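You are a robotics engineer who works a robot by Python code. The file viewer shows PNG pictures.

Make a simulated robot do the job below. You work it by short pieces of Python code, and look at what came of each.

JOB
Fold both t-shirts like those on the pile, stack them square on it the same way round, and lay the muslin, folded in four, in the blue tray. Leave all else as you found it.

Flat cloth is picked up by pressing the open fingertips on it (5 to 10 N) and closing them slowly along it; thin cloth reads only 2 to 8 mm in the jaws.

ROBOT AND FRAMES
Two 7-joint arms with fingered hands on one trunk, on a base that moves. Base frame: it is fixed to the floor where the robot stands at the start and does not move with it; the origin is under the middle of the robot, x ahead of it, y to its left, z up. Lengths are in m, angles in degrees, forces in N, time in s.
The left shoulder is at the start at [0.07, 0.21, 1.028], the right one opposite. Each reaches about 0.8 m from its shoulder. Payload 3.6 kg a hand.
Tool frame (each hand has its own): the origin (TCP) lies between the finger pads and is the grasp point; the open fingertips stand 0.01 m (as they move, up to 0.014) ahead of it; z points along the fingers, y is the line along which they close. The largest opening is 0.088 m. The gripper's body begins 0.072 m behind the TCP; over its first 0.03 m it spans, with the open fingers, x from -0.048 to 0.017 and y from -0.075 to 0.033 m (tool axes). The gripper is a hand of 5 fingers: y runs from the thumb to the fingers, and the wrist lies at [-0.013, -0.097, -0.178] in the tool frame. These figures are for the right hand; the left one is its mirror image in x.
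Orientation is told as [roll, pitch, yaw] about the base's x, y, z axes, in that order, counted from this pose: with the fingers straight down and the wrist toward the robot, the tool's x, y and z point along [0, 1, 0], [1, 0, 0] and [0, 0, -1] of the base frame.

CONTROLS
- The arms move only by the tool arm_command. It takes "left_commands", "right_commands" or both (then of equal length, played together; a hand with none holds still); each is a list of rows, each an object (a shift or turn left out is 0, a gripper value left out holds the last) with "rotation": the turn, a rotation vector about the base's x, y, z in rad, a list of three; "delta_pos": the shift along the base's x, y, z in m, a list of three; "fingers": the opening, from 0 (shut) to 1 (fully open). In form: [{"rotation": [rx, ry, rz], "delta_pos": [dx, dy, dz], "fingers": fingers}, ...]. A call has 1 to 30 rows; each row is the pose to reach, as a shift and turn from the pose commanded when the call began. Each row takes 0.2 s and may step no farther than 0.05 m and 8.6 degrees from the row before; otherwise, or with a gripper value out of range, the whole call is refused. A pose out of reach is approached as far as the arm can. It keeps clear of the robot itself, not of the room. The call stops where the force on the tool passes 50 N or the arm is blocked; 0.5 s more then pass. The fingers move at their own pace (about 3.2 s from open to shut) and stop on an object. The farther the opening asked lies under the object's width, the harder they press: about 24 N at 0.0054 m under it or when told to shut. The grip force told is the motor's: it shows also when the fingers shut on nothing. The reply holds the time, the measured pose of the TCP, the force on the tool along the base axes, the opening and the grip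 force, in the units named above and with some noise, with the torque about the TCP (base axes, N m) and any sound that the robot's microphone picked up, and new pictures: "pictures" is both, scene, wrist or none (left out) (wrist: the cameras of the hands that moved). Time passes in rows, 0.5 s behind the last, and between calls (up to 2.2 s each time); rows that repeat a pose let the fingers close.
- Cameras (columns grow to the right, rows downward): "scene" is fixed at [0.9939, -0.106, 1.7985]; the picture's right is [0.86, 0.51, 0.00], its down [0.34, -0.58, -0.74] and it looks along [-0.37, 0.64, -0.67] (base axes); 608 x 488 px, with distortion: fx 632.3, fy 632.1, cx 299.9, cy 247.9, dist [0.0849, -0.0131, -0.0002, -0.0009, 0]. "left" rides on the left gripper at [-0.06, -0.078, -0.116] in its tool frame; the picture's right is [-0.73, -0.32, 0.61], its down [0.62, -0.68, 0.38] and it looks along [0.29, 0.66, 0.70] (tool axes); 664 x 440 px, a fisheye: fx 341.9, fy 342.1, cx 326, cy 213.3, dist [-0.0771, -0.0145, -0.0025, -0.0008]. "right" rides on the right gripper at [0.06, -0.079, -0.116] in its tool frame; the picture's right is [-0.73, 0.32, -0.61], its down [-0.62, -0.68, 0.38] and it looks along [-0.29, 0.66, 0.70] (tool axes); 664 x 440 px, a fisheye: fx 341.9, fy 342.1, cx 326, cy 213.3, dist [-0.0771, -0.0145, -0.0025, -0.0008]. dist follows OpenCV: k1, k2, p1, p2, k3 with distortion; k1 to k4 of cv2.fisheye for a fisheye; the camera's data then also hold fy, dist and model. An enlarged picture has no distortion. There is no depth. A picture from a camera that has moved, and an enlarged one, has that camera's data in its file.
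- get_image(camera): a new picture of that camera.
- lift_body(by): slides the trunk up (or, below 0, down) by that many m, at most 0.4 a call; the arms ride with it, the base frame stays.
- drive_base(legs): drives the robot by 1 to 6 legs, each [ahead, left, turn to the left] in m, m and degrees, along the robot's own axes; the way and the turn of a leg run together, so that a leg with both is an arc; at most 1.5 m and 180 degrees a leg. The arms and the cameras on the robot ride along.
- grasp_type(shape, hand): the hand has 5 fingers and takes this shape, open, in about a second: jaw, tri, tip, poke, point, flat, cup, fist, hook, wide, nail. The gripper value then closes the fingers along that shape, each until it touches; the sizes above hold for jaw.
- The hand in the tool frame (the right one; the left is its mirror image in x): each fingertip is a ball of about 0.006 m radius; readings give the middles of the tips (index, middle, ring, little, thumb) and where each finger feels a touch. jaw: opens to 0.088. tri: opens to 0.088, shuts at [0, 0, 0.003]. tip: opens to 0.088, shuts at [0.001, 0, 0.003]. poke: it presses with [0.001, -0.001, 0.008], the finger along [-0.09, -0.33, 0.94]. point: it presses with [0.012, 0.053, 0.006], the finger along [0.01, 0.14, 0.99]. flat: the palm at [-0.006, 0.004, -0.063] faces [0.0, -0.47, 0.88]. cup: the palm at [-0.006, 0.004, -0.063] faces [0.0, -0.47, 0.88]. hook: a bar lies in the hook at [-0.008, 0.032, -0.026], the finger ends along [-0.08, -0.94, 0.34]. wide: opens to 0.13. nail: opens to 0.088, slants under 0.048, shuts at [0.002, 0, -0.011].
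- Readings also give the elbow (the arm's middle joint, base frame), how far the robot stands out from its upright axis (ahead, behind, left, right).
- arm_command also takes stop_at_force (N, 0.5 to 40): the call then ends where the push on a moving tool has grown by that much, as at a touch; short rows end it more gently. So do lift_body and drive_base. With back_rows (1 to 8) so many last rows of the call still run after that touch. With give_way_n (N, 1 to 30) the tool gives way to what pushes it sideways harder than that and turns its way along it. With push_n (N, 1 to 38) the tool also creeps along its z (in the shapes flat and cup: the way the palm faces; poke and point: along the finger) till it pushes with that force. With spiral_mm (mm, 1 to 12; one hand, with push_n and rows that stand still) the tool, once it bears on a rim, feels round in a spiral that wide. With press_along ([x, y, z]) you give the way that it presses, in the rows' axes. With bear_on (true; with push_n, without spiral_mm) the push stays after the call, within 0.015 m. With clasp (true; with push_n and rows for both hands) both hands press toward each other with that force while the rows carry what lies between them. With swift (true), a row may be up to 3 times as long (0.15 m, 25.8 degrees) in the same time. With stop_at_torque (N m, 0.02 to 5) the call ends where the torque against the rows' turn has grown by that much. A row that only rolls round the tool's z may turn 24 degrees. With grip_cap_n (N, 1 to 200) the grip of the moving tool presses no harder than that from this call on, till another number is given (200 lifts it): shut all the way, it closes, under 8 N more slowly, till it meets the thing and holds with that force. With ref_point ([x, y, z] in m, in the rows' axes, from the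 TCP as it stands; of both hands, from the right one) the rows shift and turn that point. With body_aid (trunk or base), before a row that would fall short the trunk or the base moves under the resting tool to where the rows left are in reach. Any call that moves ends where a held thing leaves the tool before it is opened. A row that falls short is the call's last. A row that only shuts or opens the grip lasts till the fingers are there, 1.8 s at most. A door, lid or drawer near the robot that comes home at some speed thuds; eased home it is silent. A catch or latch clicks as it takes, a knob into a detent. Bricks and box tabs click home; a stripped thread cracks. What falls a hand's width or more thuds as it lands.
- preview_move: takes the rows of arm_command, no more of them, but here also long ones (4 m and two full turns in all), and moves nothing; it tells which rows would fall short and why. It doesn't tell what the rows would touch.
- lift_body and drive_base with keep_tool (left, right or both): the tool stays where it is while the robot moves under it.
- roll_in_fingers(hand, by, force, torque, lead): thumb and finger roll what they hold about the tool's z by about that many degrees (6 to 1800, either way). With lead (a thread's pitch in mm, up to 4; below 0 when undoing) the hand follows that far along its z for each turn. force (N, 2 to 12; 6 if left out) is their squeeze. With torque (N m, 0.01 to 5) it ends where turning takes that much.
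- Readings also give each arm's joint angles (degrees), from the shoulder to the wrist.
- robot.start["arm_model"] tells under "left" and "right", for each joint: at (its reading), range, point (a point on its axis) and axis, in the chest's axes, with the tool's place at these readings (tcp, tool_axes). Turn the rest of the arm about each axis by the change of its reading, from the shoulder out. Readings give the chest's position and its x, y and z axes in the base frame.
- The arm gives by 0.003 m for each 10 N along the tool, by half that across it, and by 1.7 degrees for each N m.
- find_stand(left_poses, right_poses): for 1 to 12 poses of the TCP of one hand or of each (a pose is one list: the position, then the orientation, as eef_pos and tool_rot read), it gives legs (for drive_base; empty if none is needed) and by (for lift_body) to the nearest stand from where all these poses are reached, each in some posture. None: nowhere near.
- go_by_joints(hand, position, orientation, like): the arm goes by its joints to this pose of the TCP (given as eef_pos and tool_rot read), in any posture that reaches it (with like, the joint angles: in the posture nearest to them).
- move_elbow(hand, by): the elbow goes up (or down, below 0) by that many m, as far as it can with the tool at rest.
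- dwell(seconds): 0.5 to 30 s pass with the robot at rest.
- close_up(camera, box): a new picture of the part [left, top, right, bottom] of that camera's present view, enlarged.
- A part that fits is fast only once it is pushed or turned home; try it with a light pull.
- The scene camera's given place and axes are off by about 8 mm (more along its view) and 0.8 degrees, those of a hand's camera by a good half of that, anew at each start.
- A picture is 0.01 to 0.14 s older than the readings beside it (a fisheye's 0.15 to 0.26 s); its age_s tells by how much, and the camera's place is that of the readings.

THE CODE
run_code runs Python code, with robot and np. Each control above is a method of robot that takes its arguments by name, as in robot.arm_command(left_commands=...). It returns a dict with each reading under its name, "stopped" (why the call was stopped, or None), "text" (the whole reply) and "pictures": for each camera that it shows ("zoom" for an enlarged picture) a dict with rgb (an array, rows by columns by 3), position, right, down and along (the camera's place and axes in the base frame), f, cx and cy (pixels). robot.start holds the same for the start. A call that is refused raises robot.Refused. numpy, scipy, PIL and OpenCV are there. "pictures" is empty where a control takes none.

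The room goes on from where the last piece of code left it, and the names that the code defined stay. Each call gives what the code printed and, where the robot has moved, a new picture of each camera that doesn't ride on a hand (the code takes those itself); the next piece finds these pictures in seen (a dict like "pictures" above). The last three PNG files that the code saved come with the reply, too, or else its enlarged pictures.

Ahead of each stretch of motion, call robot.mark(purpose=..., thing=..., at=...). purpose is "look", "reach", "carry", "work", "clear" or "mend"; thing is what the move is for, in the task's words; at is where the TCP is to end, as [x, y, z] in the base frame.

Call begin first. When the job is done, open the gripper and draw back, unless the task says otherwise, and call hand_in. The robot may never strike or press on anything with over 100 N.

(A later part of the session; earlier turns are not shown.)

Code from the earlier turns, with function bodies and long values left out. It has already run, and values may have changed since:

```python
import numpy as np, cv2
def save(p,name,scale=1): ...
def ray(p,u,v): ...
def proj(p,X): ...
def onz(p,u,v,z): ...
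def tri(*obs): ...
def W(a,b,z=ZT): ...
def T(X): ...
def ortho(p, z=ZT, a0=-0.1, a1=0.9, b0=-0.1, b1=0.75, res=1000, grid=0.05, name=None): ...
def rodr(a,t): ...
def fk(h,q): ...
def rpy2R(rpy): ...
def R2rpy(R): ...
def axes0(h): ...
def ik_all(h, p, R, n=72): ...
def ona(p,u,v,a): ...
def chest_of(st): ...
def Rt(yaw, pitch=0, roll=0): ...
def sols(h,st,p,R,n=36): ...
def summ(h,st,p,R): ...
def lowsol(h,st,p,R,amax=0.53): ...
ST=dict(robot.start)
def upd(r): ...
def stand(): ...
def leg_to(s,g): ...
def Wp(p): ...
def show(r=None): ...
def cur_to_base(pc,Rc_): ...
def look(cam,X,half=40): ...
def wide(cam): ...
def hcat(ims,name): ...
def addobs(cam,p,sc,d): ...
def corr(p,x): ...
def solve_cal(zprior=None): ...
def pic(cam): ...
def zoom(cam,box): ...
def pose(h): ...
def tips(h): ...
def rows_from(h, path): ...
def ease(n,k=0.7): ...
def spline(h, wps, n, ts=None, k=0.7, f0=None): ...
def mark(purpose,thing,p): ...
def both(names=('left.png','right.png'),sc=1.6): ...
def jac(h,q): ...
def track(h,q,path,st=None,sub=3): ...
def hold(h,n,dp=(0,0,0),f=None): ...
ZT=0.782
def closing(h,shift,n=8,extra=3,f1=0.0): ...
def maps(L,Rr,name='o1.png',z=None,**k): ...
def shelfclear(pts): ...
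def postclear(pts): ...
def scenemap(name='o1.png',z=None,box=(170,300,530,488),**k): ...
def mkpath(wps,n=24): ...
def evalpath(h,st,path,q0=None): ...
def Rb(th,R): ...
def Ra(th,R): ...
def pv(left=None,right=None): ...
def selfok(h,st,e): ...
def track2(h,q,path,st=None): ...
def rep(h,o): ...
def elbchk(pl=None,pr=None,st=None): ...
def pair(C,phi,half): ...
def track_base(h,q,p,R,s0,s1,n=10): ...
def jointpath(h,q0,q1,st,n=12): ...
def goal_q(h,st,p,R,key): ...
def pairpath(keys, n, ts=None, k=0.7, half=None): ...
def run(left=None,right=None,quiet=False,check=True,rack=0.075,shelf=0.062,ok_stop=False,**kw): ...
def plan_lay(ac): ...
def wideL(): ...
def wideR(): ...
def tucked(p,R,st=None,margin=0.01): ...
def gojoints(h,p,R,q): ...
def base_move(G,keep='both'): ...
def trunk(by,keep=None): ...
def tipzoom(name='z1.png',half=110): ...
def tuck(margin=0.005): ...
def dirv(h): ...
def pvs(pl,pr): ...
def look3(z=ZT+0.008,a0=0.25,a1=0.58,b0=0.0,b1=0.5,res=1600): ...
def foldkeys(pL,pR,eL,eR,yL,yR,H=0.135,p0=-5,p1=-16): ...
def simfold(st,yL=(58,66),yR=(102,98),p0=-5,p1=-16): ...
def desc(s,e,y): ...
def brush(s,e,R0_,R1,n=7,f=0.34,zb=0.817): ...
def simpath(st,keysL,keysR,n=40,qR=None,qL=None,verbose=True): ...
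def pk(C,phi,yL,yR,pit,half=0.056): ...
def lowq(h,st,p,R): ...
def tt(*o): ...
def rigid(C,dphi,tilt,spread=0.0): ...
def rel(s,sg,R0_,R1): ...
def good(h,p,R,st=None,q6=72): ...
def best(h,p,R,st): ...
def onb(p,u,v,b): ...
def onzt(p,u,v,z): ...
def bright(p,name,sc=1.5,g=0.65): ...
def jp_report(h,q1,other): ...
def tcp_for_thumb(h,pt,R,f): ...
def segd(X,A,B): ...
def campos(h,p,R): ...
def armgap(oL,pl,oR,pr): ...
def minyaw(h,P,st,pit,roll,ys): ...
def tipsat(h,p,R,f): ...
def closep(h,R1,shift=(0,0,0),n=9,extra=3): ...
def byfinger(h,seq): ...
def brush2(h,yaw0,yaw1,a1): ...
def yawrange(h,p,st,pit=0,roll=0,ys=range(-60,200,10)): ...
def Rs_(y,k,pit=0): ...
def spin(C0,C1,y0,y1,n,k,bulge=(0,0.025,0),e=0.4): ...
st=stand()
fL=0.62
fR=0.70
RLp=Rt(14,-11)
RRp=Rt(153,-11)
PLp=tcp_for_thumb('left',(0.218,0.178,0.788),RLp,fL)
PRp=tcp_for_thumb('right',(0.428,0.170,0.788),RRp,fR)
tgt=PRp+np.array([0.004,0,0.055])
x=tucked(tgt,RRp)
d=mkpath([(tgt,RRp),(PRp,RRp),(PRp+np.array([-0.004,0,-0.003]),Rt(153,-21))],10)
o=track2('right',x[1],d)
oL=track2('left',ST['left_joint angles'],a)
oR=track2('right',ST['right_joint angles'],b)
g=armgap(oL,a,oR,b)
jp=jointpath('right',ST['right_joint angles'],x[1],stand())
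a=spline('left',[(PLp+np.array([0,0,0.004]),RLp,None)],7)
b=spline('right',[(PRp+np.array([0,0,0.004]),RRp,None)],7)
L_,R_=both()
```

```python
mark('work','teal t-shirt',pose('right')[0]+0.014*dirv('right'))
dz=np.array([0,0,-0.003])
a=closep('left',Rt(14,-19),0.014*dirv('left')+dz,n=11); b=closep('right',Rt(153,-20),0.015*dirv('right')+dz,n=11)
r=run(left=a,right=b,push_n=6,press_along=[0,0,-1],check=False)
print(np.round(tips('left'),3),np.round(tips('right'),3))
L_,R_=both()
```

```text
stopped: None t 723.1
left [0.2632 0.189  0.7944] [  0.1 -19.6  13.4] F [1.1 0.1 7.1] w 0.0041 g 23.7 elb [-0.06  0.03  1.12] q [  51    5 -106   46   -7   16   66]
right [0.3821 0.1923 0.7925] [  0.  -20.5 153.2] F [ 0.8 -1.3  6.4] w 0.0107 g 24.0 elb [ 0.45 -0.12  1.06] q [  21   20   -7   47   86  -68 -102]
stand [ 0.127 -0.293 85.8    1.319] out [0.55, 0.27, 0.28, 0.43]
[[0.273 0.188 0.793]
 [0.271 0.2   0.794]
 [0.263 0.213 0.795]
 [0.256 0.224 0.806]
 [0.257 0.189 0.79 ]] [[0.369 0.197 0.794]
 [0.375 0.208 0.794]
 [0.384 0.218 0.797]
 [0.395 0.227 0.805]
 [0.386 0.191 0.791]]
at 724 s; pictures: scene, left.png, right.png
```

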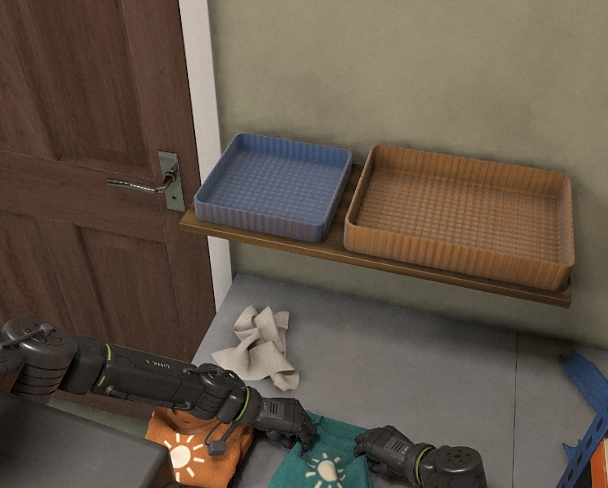

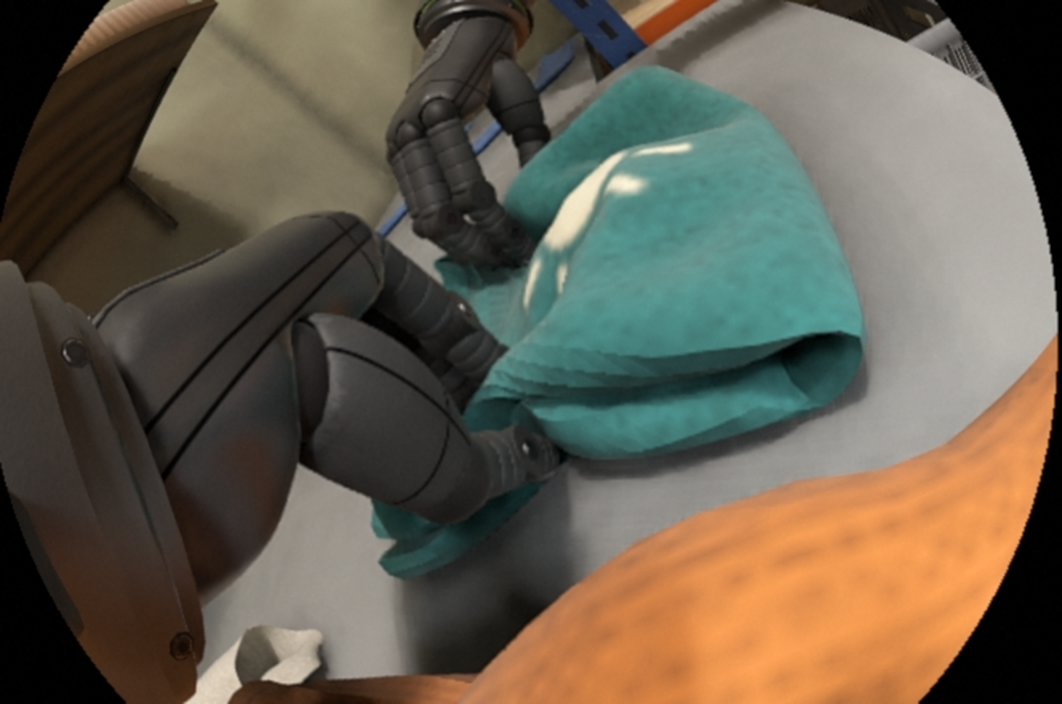

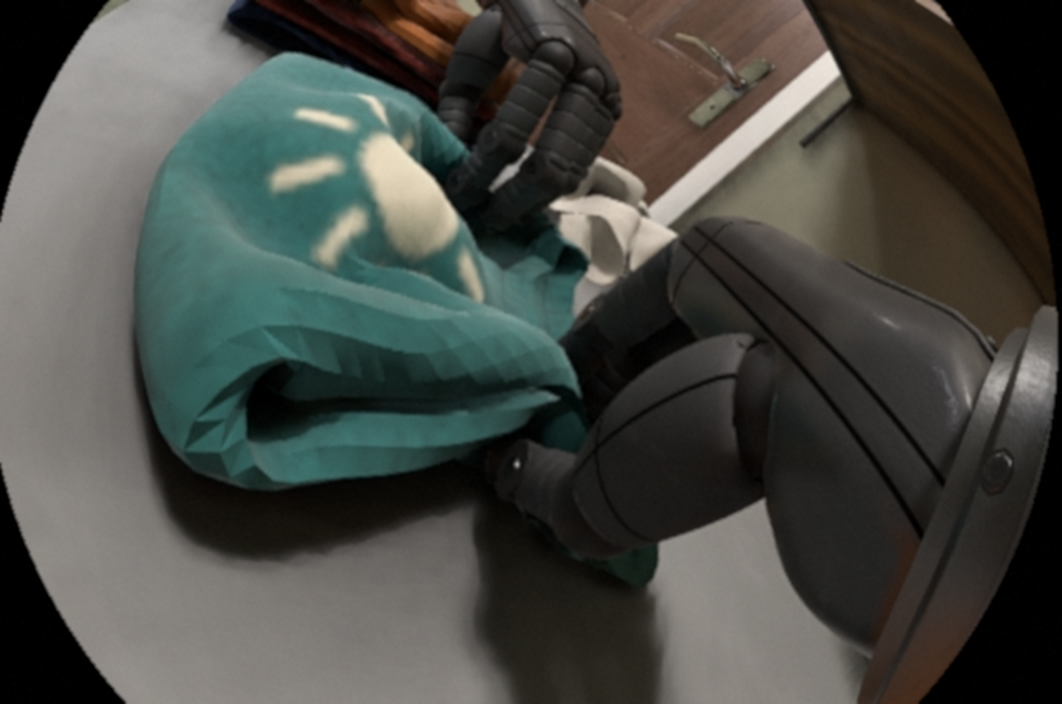

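```python
pL0,RL0=pose('left'); pR0,RR0=pose('right')
mark('carry','teal t-shirt',pR0+np.array([0.006,0,0.03]))
a=spline('left',[(pL0+np.array([-0.006,0,0.03]),None,None)],6); b=spline('right',[(pR0+np.array([0.006,0,0.031]),None,None)],6)
r=run(left=a,right=b)
L_,R_=both()
```

```text
stopped: None t 725.6
left [0.2575 0.1891 0.8212] [  0.  -19.3  13.6] F [ 1.9  0.4 -2.7] w 0.0037 g 23.8 elb [-0.09  0.04  1.14] q [  56   10 -109   58   -6   10   69]
right [0.3888 0.1932 0.8211] [  0.2 -20.3 153.1] F [-0.1 -1.2 -0.6] w 0.0061 g 23.7 elb [ 0.47 -0.13  1.06] q [ 18  23  -7  57  86 -69 -95]
stand [ 0.127 -0.293 85.8    1.319] out [0.55, 0.27, 0.31, 0.43]
at 726 s; pictures: scene, left.png, right.png
```

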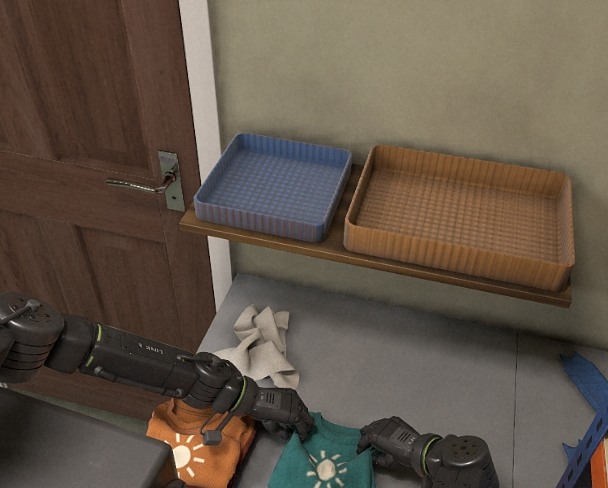

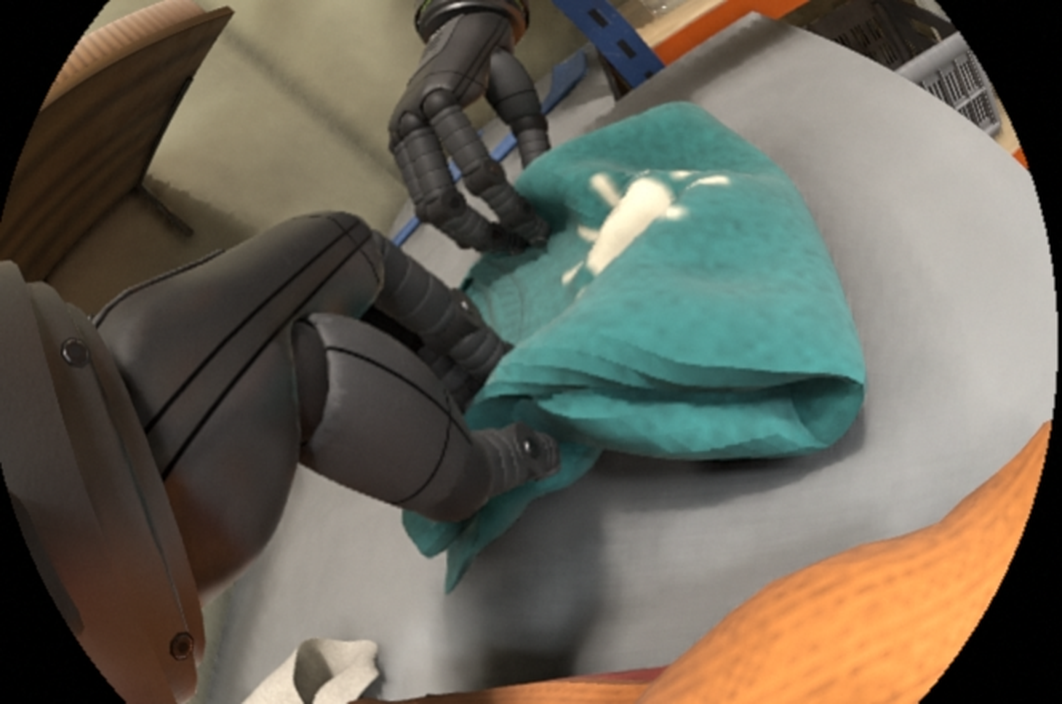

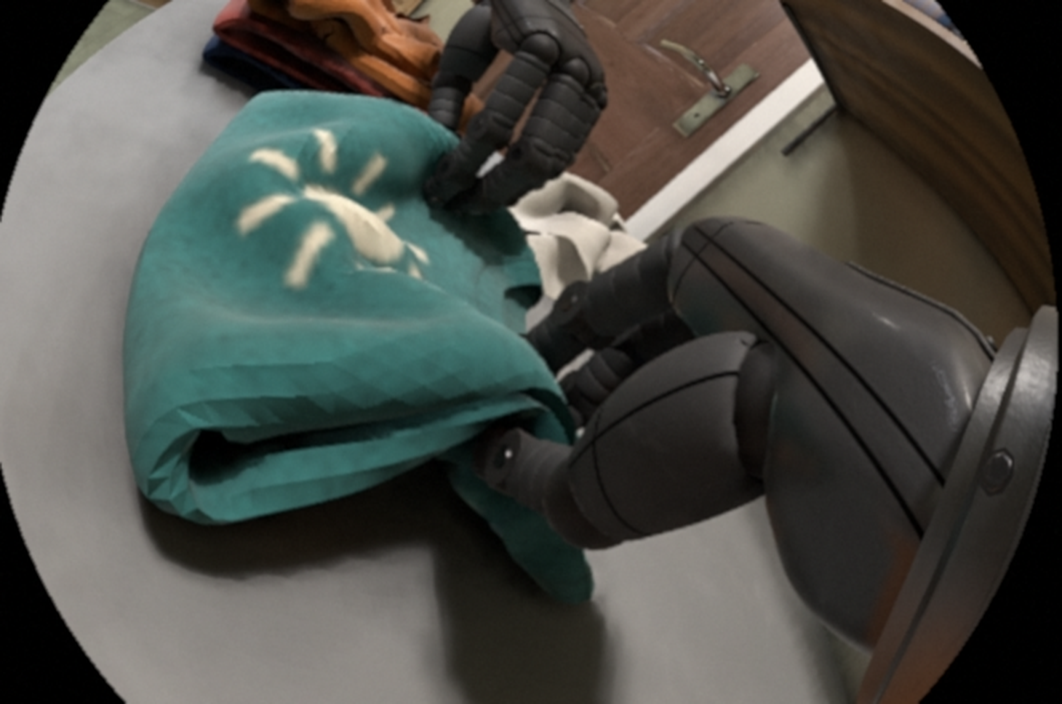

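```python
mark('carry','teal t-shirt',pose('right')[0]+np.array([0,0,0.078]))
r=trunk(round(1.396-stand()[3],3)); show(r)
L_,R_=both()
```

```text
stopped: None t 727.1
left [0.2572 0.1886 0.8975] [  0.  -19.3  13.5] F [ 1.7 -0.1 -2.2] w 0.0037 g 24.3 elb [-0.09  0.04  1.22] q [  56   10 -109   58   -5   10   68]
right [0.3885 0.1922 0.8979] [  0.2 -20.3 153.1] F [-0.4 -1.  -0.5] w 0.006 g 24.3 elb [ 0.46 -0.13  1.14] q [ 18  23  -7  57  86 -69 -95]
stand [ 0.127 -0.293 85.8    1.396] out [0.55, 0.27, 0.31, 0.43]
at 727 s; pictures: scene, left.png, right.png
```

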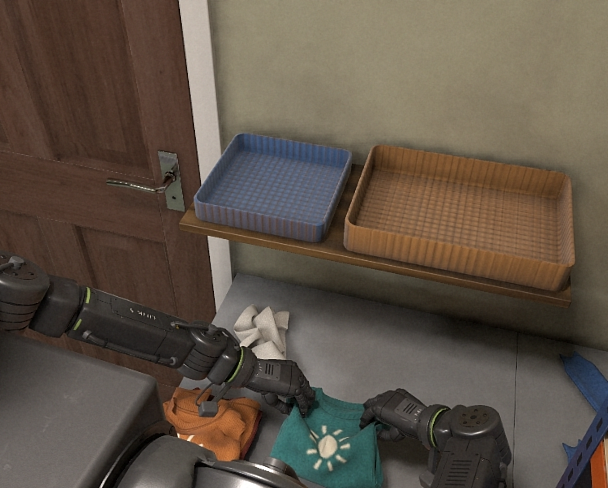

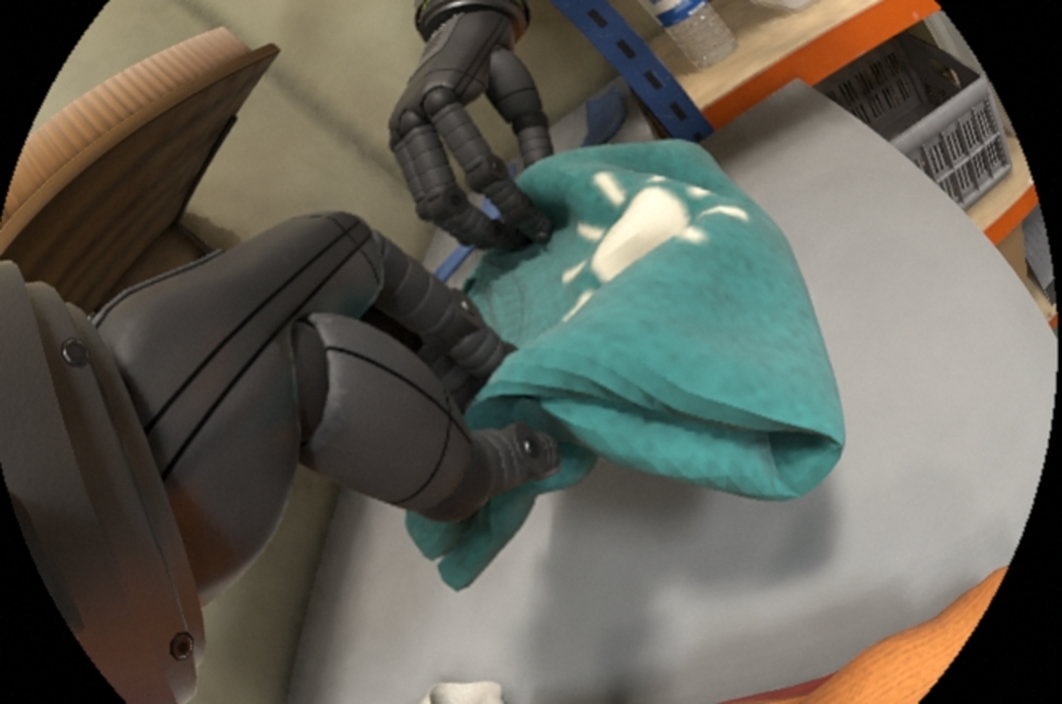

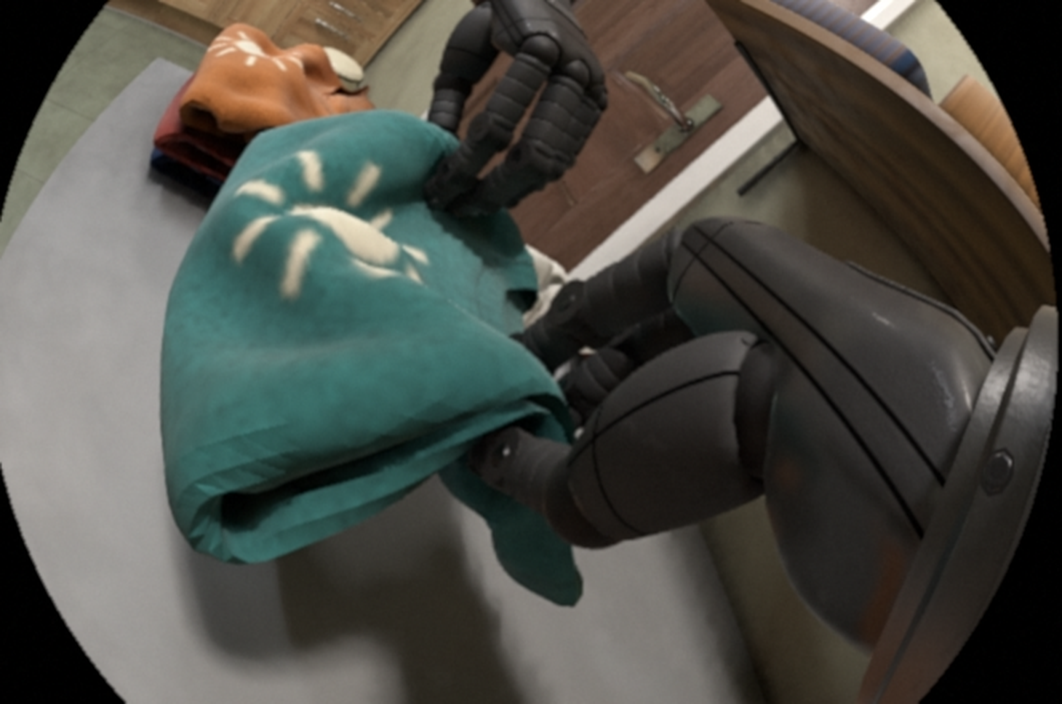

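```python
z=zoom('scene',[230,360,410,488]); save(z,'z.png',1)
GL=pose('left'); GR=pose('right'); GC=(GL[0]+GR[0])/2; print(GL[0],GR[0],GC)
for C,tl in (((0.30,0.185,0.945),8),((0.2,0.17,0.955),14),((0.10,0.145,0.94),18),((0.10,0.165,0.87),10)):
    k=rigid(C,0,tl,-0.002); print(C,best('right',k[1][0],k[1][1],stand()))
```

```text
[0.2572 0.1886 0.8975] [0.3885 0.1922 0.8979] [0.32285 0.1904  0.8977 ]
(0.3, 0.185, 0.945) (np.float64(0.112), [0.42, -0.17, 1.11], 76, -75)
(0.2, 0.17, 0.955) (np.float64(0.212), [0.37, -0.21, 1.09], 90, -67)
(0.1, 0.145, 0.94) (np.float64(0.254), [0.36, -0.23, 1.09], 93, -46)
(0.1, 0.165, 0.87) (np.float64(0.265), [0.35, -0.18, 1.09], 70, -46)
at 727 s; pictures: z.png
```

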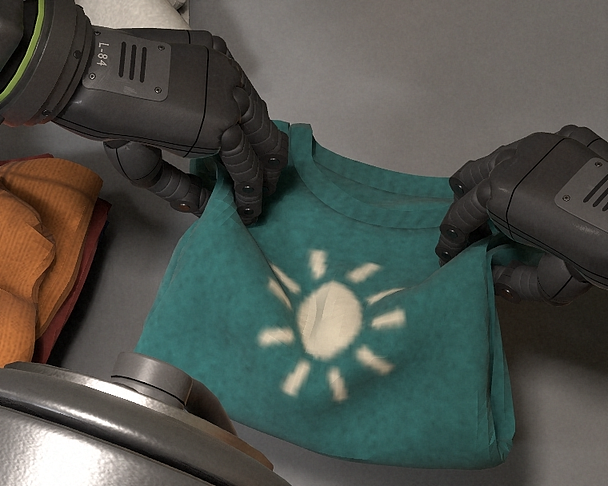

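```python
print('sun',tt((z,329,320),(L_,645/1.6,228/1.6)),tt((z,329,320),(R_,352/1.6,235/1.6)))
print('fold R',tt((z,507,462),(R_,215/1.6,552/1.6)))
print('fold L',tt((L_,842/1.6,450/1.6),(R_,215/1.6,200/1.6)))
print('collar L tip',tt((z,310,125),(R_,535/1.6,288/1.6)))
for zz in (0.87,0.855,0.84): print(zz,'near edge',[onzt(z,u,v,zz).round(3).tolist()[:2] for u,v in((240,423),(340,458),(450,468),(505,463))],'far',onzt(z,380,168,zz).round(3)[:2],'hemL',onzt(L_,457/1.6,590/1.6,zz).round(3)[:2],'hemR',onzt(R_,575/1.6,605/1.6,zz).round(3)[:2])
```

```text
sun (array([0.321, 0.144, 0.897]), [0.0012, 0.0012]) (array([0.32 , 0.147, 0.893]), [0.0001, 0.0001])
fold R (array([0.413, 0.122, 0.855]), [0.0012, 0.0012])
fold L (array([0.247, 0.113, 0.834]), [0.0047, 0.0047])
collar L tip (array([0.284, 0.251, 0.89 ]), [0.002, 0.002])
0.87 near edge [[0.291, 0.098], [0.34, 0.094], [0.389, 0.104], [0.413, 0.113]] far [0.323 0.252] hemL [0.23  0.247] hemR [0.424 0.234]
0.855 near edge [[0.289, 0.106], [0.338, 0.102], [0.389, 0.111], [0.413, 0.121]] far [0.321 0.262] hemL [0.239 0.266] hemR [0.42  0.254]
0.84 near edge [[0.287, 0.114], [0.337, 0.11], [0.388, 0.119], [0.413, 0.129]] far [0.32  0.272] hemL [0.249 0.285] hemR [0.415 0.274]
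at 727 s; pictures: none, as the robot has not moved
```

```python
keys=[rigid(C,dp,tl,-0.002) for C,dp,tl in (((0.305,0.186,0.935),0,2),((0.21,0.16,0.952),-0.5,4),((0.101,0.128,0.925),-1,6))]
a=spline('left',[k[0] for k in keys],18,ts=[0.2,0.55,1]); b=spline('right',[k[1] for k in keys],18,ts=[0.2,0.55,1])
oL=track2('left',ST['left_joint angles'],a); oR=track2('right',ST['right_joint angles'],b); rep('left',oL); rep('right',oR); print(armgap(oL,a,oR,b))
mark('carry','teal t-shirt',keys[-1][1][0])
r=run(left=a,right=b)
L_,R_=both()
z=zoom('scene',[100,340,290,488]); save(z,'z.png',1)
```

```text
left shelf 0.174 rack 0.467 q6 2 q4 59..94 flags [] end [ 47  52 -98  92 -14  13  54] [-0.29 -0.04  1.25]
  right shelf 0.194 rack 0.088 q6 -68 q4 58..94 flags [] end [ -1  10 -21  93  59 -49 -69] [ 0.39 -0.22  1.09]
[0.253 0.24  0.126 0.297]
stopped: None t 732.3
left [0.0373 0.1278 0.9256] [  5.8 -20.8  11. ] F [ 1.1  0.7 -2.4] w 0.0037 g 24.4 elb [-0.29 -0.04  1.25] q [ 48  52 -99  94 -12  12  53]
right [0.1648 0.1293 0.926 ] [ -5.6 -22.7 154. ] F [ 0.6 -0.6 -0.6] w 0.006 g 23.6 elb [ 0.4  -0.22  1.09] q [ -1  13 -24  94  60 -46 -66]
stand [ 0.127 -0.293 85.8    1.395] out [0.47, 0.27, 0.5, 0.33]
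at 732 s; pictures: scene, left.png, right.png, z.png
```

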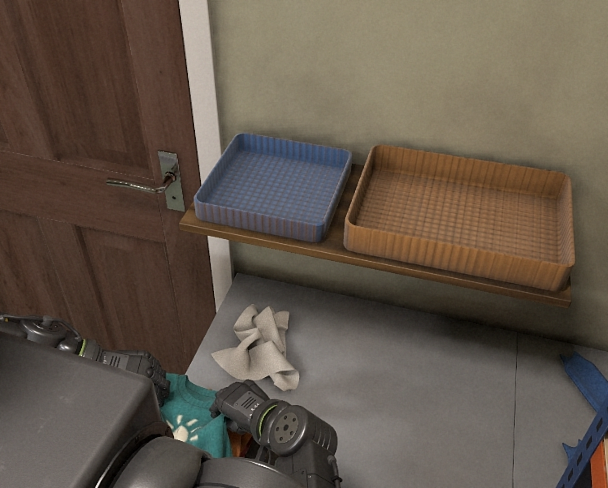

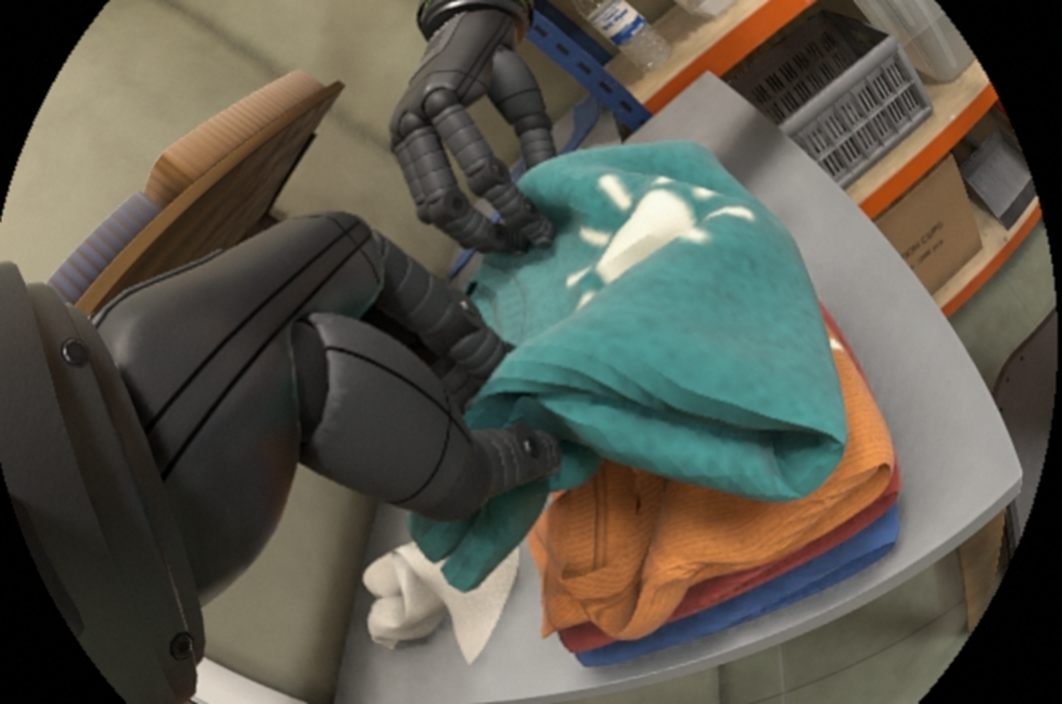

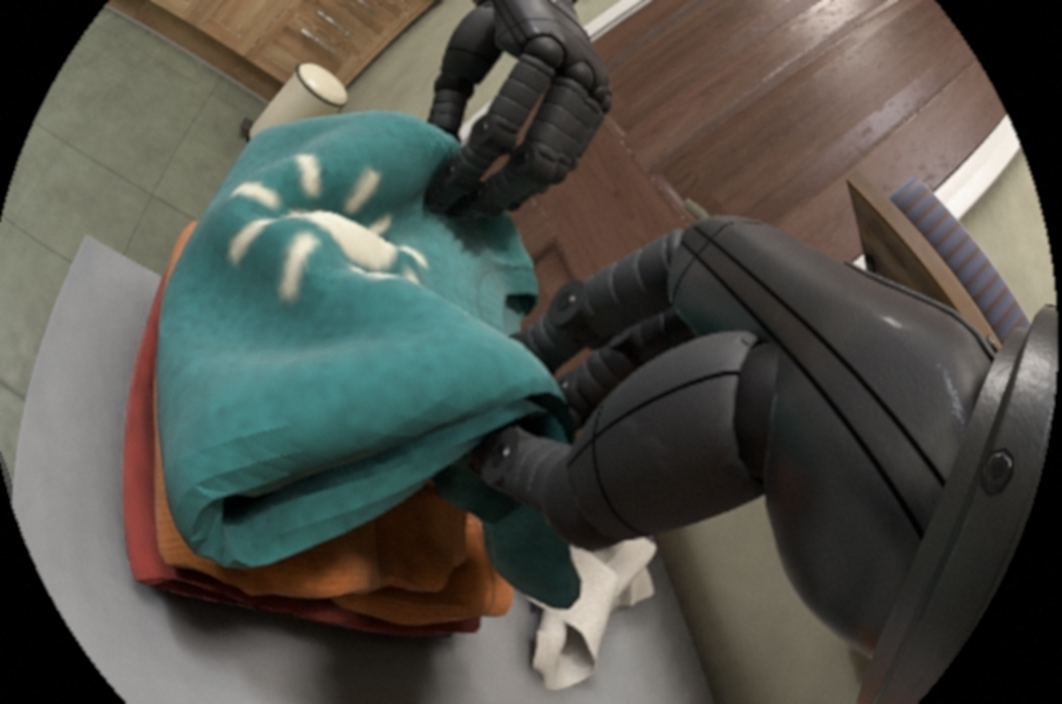

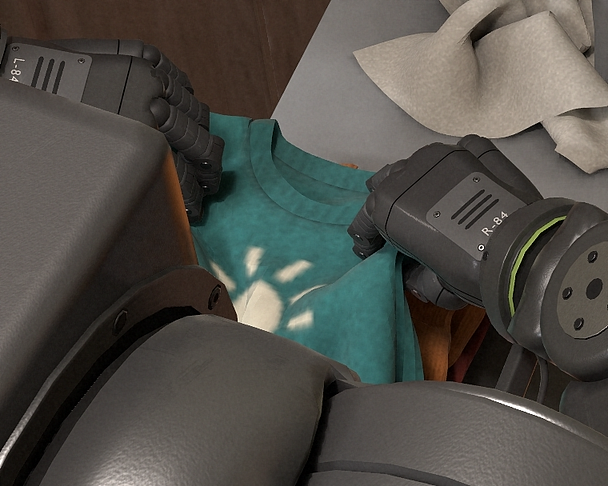

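```python
print('table corner',onzt(L_,1018/1.6,478/1.6,ZT),onzt(R_,86/1.6,236/1.6,ZT))
print('pile L',onzt(L_,893/1.6,548/1.6,0.786),onzt(L_,582/1.6,666/1.6,0.786))
print('pile R (red top)',onzt(R_,137/1.6,582/1.6,0.812),onzt(R_,478/1.6,630/1.6,0.805))
print('orange L near',onzt(L_,892/1.6,465/1.6,0.832),'orange R near',onzt(R_,160/1.6,556/1.6,0.832),'far',onzt(R_,505/1.6,615/1.6,0.82))
for zz in (0.86,0.87,0.88): print(zz,'teal fold L',onzt(L_,845/1.6,440/1.6,zz),onzt(L_,800/1.6,498/1.6,zz-0.012),'R',onzt(R_,180/1.6,530/1.6,zz+0.01),onzt(R_,235/1.6,568/1.6,zz))
```

```text
table corner [ 0.002 -0.003  0.782] [ 0.009 -0.006  0.782]
pile L [0.012 0.065 0.786] [0.014 0.239 0.786]
pile R (red top) [0.184 0.055 0.812] [0.184 0.234 0.805]
orange L near [0.024 0.051 0.832] orange R near [0.177 0.06  0.832] far [0.18  0.241 0.82 ]
0.86 teal fold L [0.027 0.06  0.86 ] [0.024 0.083 0.848] R [0.181 0.056 0.87 ] [0.184 0.077 0.86 ]
0.87 teal fold L [0.02  0.058 0.87 ] [0.018 0.08  0.858] R [0.185 0.053 0.88 ] [0.188 0.072 0.87 ]
0.88 teal fold L [0.014 0.056 0.88 ] [0.012 0.077 0.868] R [0.189 0.05  0.89 ] [0.191 0.068 0.88 ]
at 732 s; pictures: none, as the robot has not moved
```

```python
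keys=[rigid(C,dp,tl,sp) for C,dp,tl,sp in (((0.098,0.130,0.897),-1,8,-0.002),((0.098,0.148,0.876),-1,9,-0.001),((0.098,0.165,0.856),-1,4,0.0))]
a=spline('left',[k[0] for k in keys],12); b=spline('right',[k[1] for k in keys],12)
mark('carry','teal t-shirt',keys[-1][1][0])
r=run(left=a,right=b)
L_,R_=both()
z=zoom('scene',[100,340,290,488]); save(z,'z.png',1)
```

```text
stopped: None t 735.3
left [0.0331 0.1641 0.856 ] [  4.5 -20.2  10.6] F [ 1.6 -1.  -0.8] w 0.0036 g 24.2 elb [-0.24 -0.03  1.2 ] q [ 42  39 -94  67 -11  26  50]
right [0.1637 0.1656 0.8573] [ -3.7 -22.3 153.6] F [ 0.2 -2.3  1.4] w 0.0058 g 23.6 elb [ 0.39 -0.16  1.1 ] q [ 11  12 -31  68  79 -38 -84]
stand [ 0.127 -0.293 85.8    1.395] out [0.51, 0.27, 0.45, 0.33]
at 737 s; pictures: scene, left.png, right.png, z.png
```

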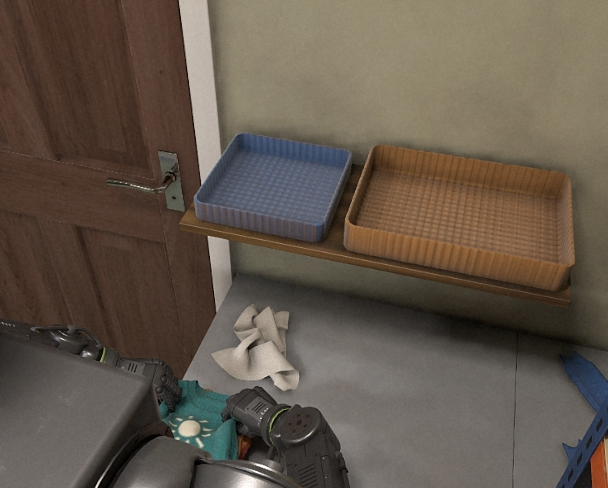

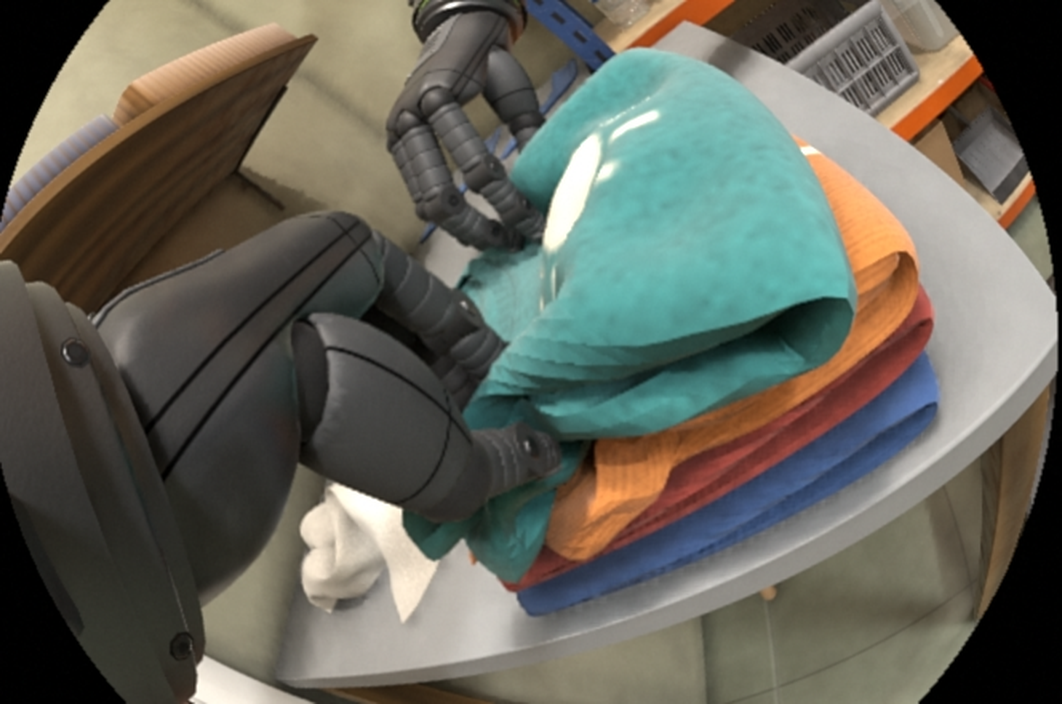

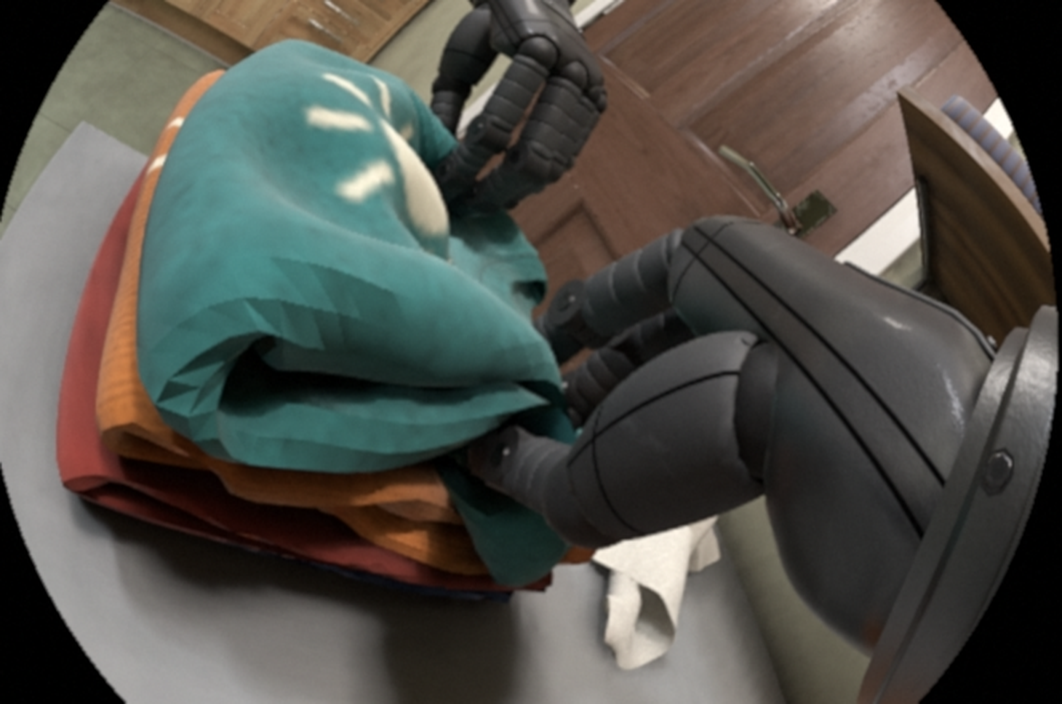

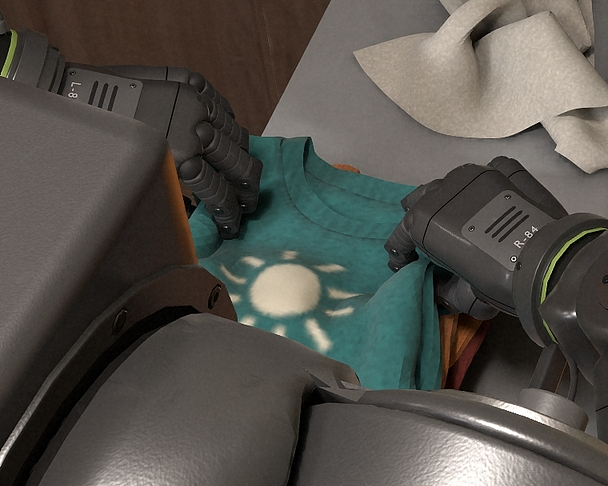

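```python
print('collar tip',tt((z,308,137),(R_,543/1.6,288/1.6)))
print('sun',tt((z,286,290),(L_,575/1.6,190/1.6)))
for zz in (0.865,0.875,0.885): print(zz,'fold L',onzt(L_,852/1.6,300/1.6,zz),'R',onzt(R_,150/1.6,395/1.6,zz))
print('orange near L',onzt(L_,915/1.6,255/1.6,0.835),'R',onzt(R_,100/1.6,425/1.6,0.832))
a=rel(pose('left')[0],-1,pose('left')[1],Rt(11,-4)); b=rel(pose('right')[0],1,pose('right')[1],Rt(154,-4))
oL=track2('left',ST['left_joint angles'],a); oR=track2('right',ST['right_joint angles'],b); rep('left',oL); rep('right',oR); print(pvs(a,b))
```

```text
collar tip (array([0.059, 0.23 , 0.855]), [0.0017, 0.0017])
sun (array([0.094, 0.125, 0.879]), [0.001, 0.001])
0.865 fold L [-0.003  0.074  0.865] R [0.187 0.069 0.865]
0.875 fold L [-0.012  0.074  0.875] R [0.194 0.067 0.875]
0.885 fold L [-0.022  0.074  0.885] R [0.201 0.065 0.885]
orange near L [0.025 0.05  0.835] R [0.176 0.063 0.832]
  left shelf 0.199 rack 0.679 q6 17 q4 68..84 flags [] end [  75   45 -128   84  -19   18   79] [-0.26  0.02  1.32]
  right shelf 0.184 rack 0.176 q6 -58 q4 68..84 flags [] end [ 19  20 -36  84  55 -58 -46] [ 0.44 -0.13  1.13]
every row is in reach
at 739 s; pictures: scene
```

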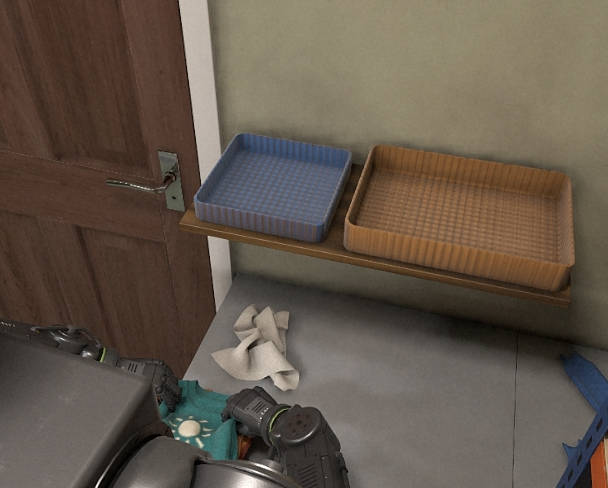

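```python
mark('clear','teal t-shirt',b[-1][0])
r=run(left=a,right=b)
L_,R_=both()
z=zoom('scene',[100,340,290,488]); save(z,'z.png',1)
```

```text
stopped: None t 742.5
left [-0.0239  0.1737  0.9232] [-0.1 -3.7 11.2] F [ 0.1 -0.1 -1. ] w 0.0298 g 0.1 elb [-0.26  0.03  1.32] q [  76   44 -130   85  -18   17   79]
right [0.2202 0.1748 0.9249] [ -0.2  -3.8 153.7] F [ 0.6 -0.8  0.6] w 0.0287 g 0.0 elb [ 0.44 -0.13  1.13] q [ 18  22 -36  86  55 -58 -45]
stand [ 0.127 -0.293 85.8    1.395] out [0.53, 0.27, 0.49, 0.38]
at 742 s; pictures: scene, left.png, right.png, z.png
```

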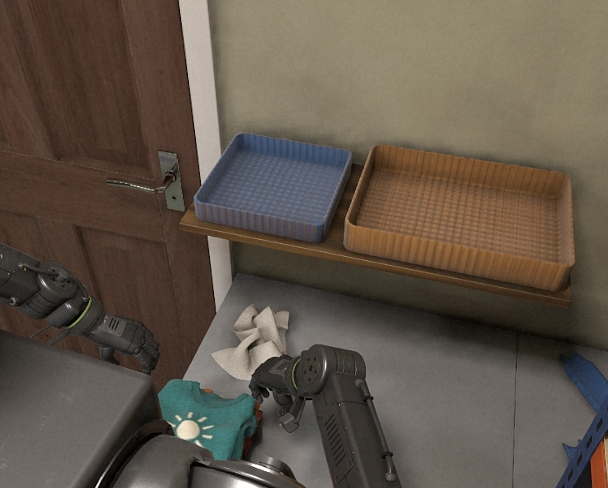

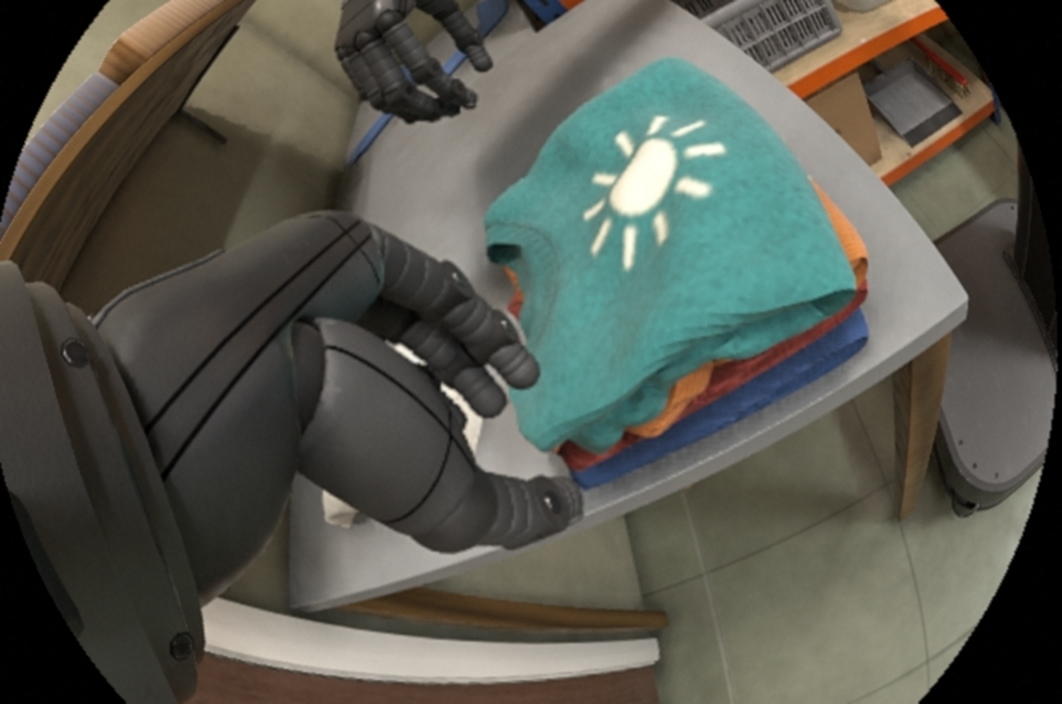

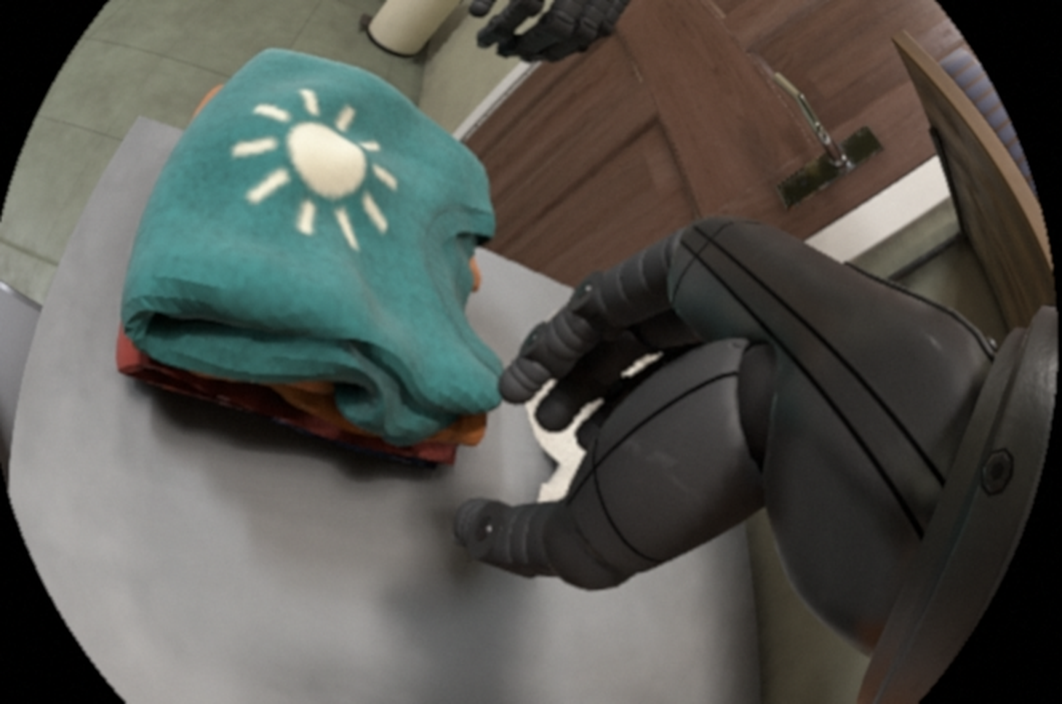

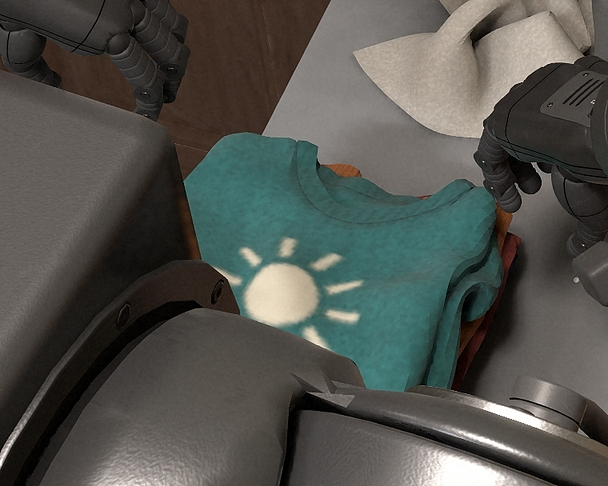

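```python
print('sun',tt((z,282,292),(L_,645/1.6,178/1.6)),tt((z,282,292),(R_,327/1.6,160/1.6)))
print('ray near',tt((L_,708/1.6,150/1.6),(R_,253/1.6,148/1.6)))
print('collar L',tt((z,316,145),(R_,490/1.6,237/1.6)),'collar R',tt((z,468,182),(L_,487/1.6,235/1.6)))
print('fold L',tt((L_,856/1.6,290/1.6),(R_,268/1.6,50/1.6)),'fold R',tt((L_,665/1.6,58/1.6),(R_,125/1.6,300/1.6)))
ortho(L_,0.86,-0.04,0.24,0.0,0.29,3000,0.02,name='o1.png'); ortho(R_,0.86,-0.04,0.24,0.0,0.29,3000,0.02,name='o2.png')
```

```text
sun (array([0.094, 0.121, 0.881]), [0.0014, 0.0014]) (array([0.094, 0.121, 0.88 ]), [0.0016, 0.0016])
ray near (array([0.096, 0.087, 0.872]), [0.0, 0.0])
collar L (array([0.064, 0.231, 0.848]), [0.0014, 0.0014]) collar R (array([0.158, 0.224, 0.862]), [0.0002, 0.0002])
fold L (array([0.001, 0.068, 0.858]), [0.0005, 0.0005]) fold R (array([0.184, 0.066, 0.877]), [0.005, 0.005])
at 742 s; pictures: o1.png, o2.png
```

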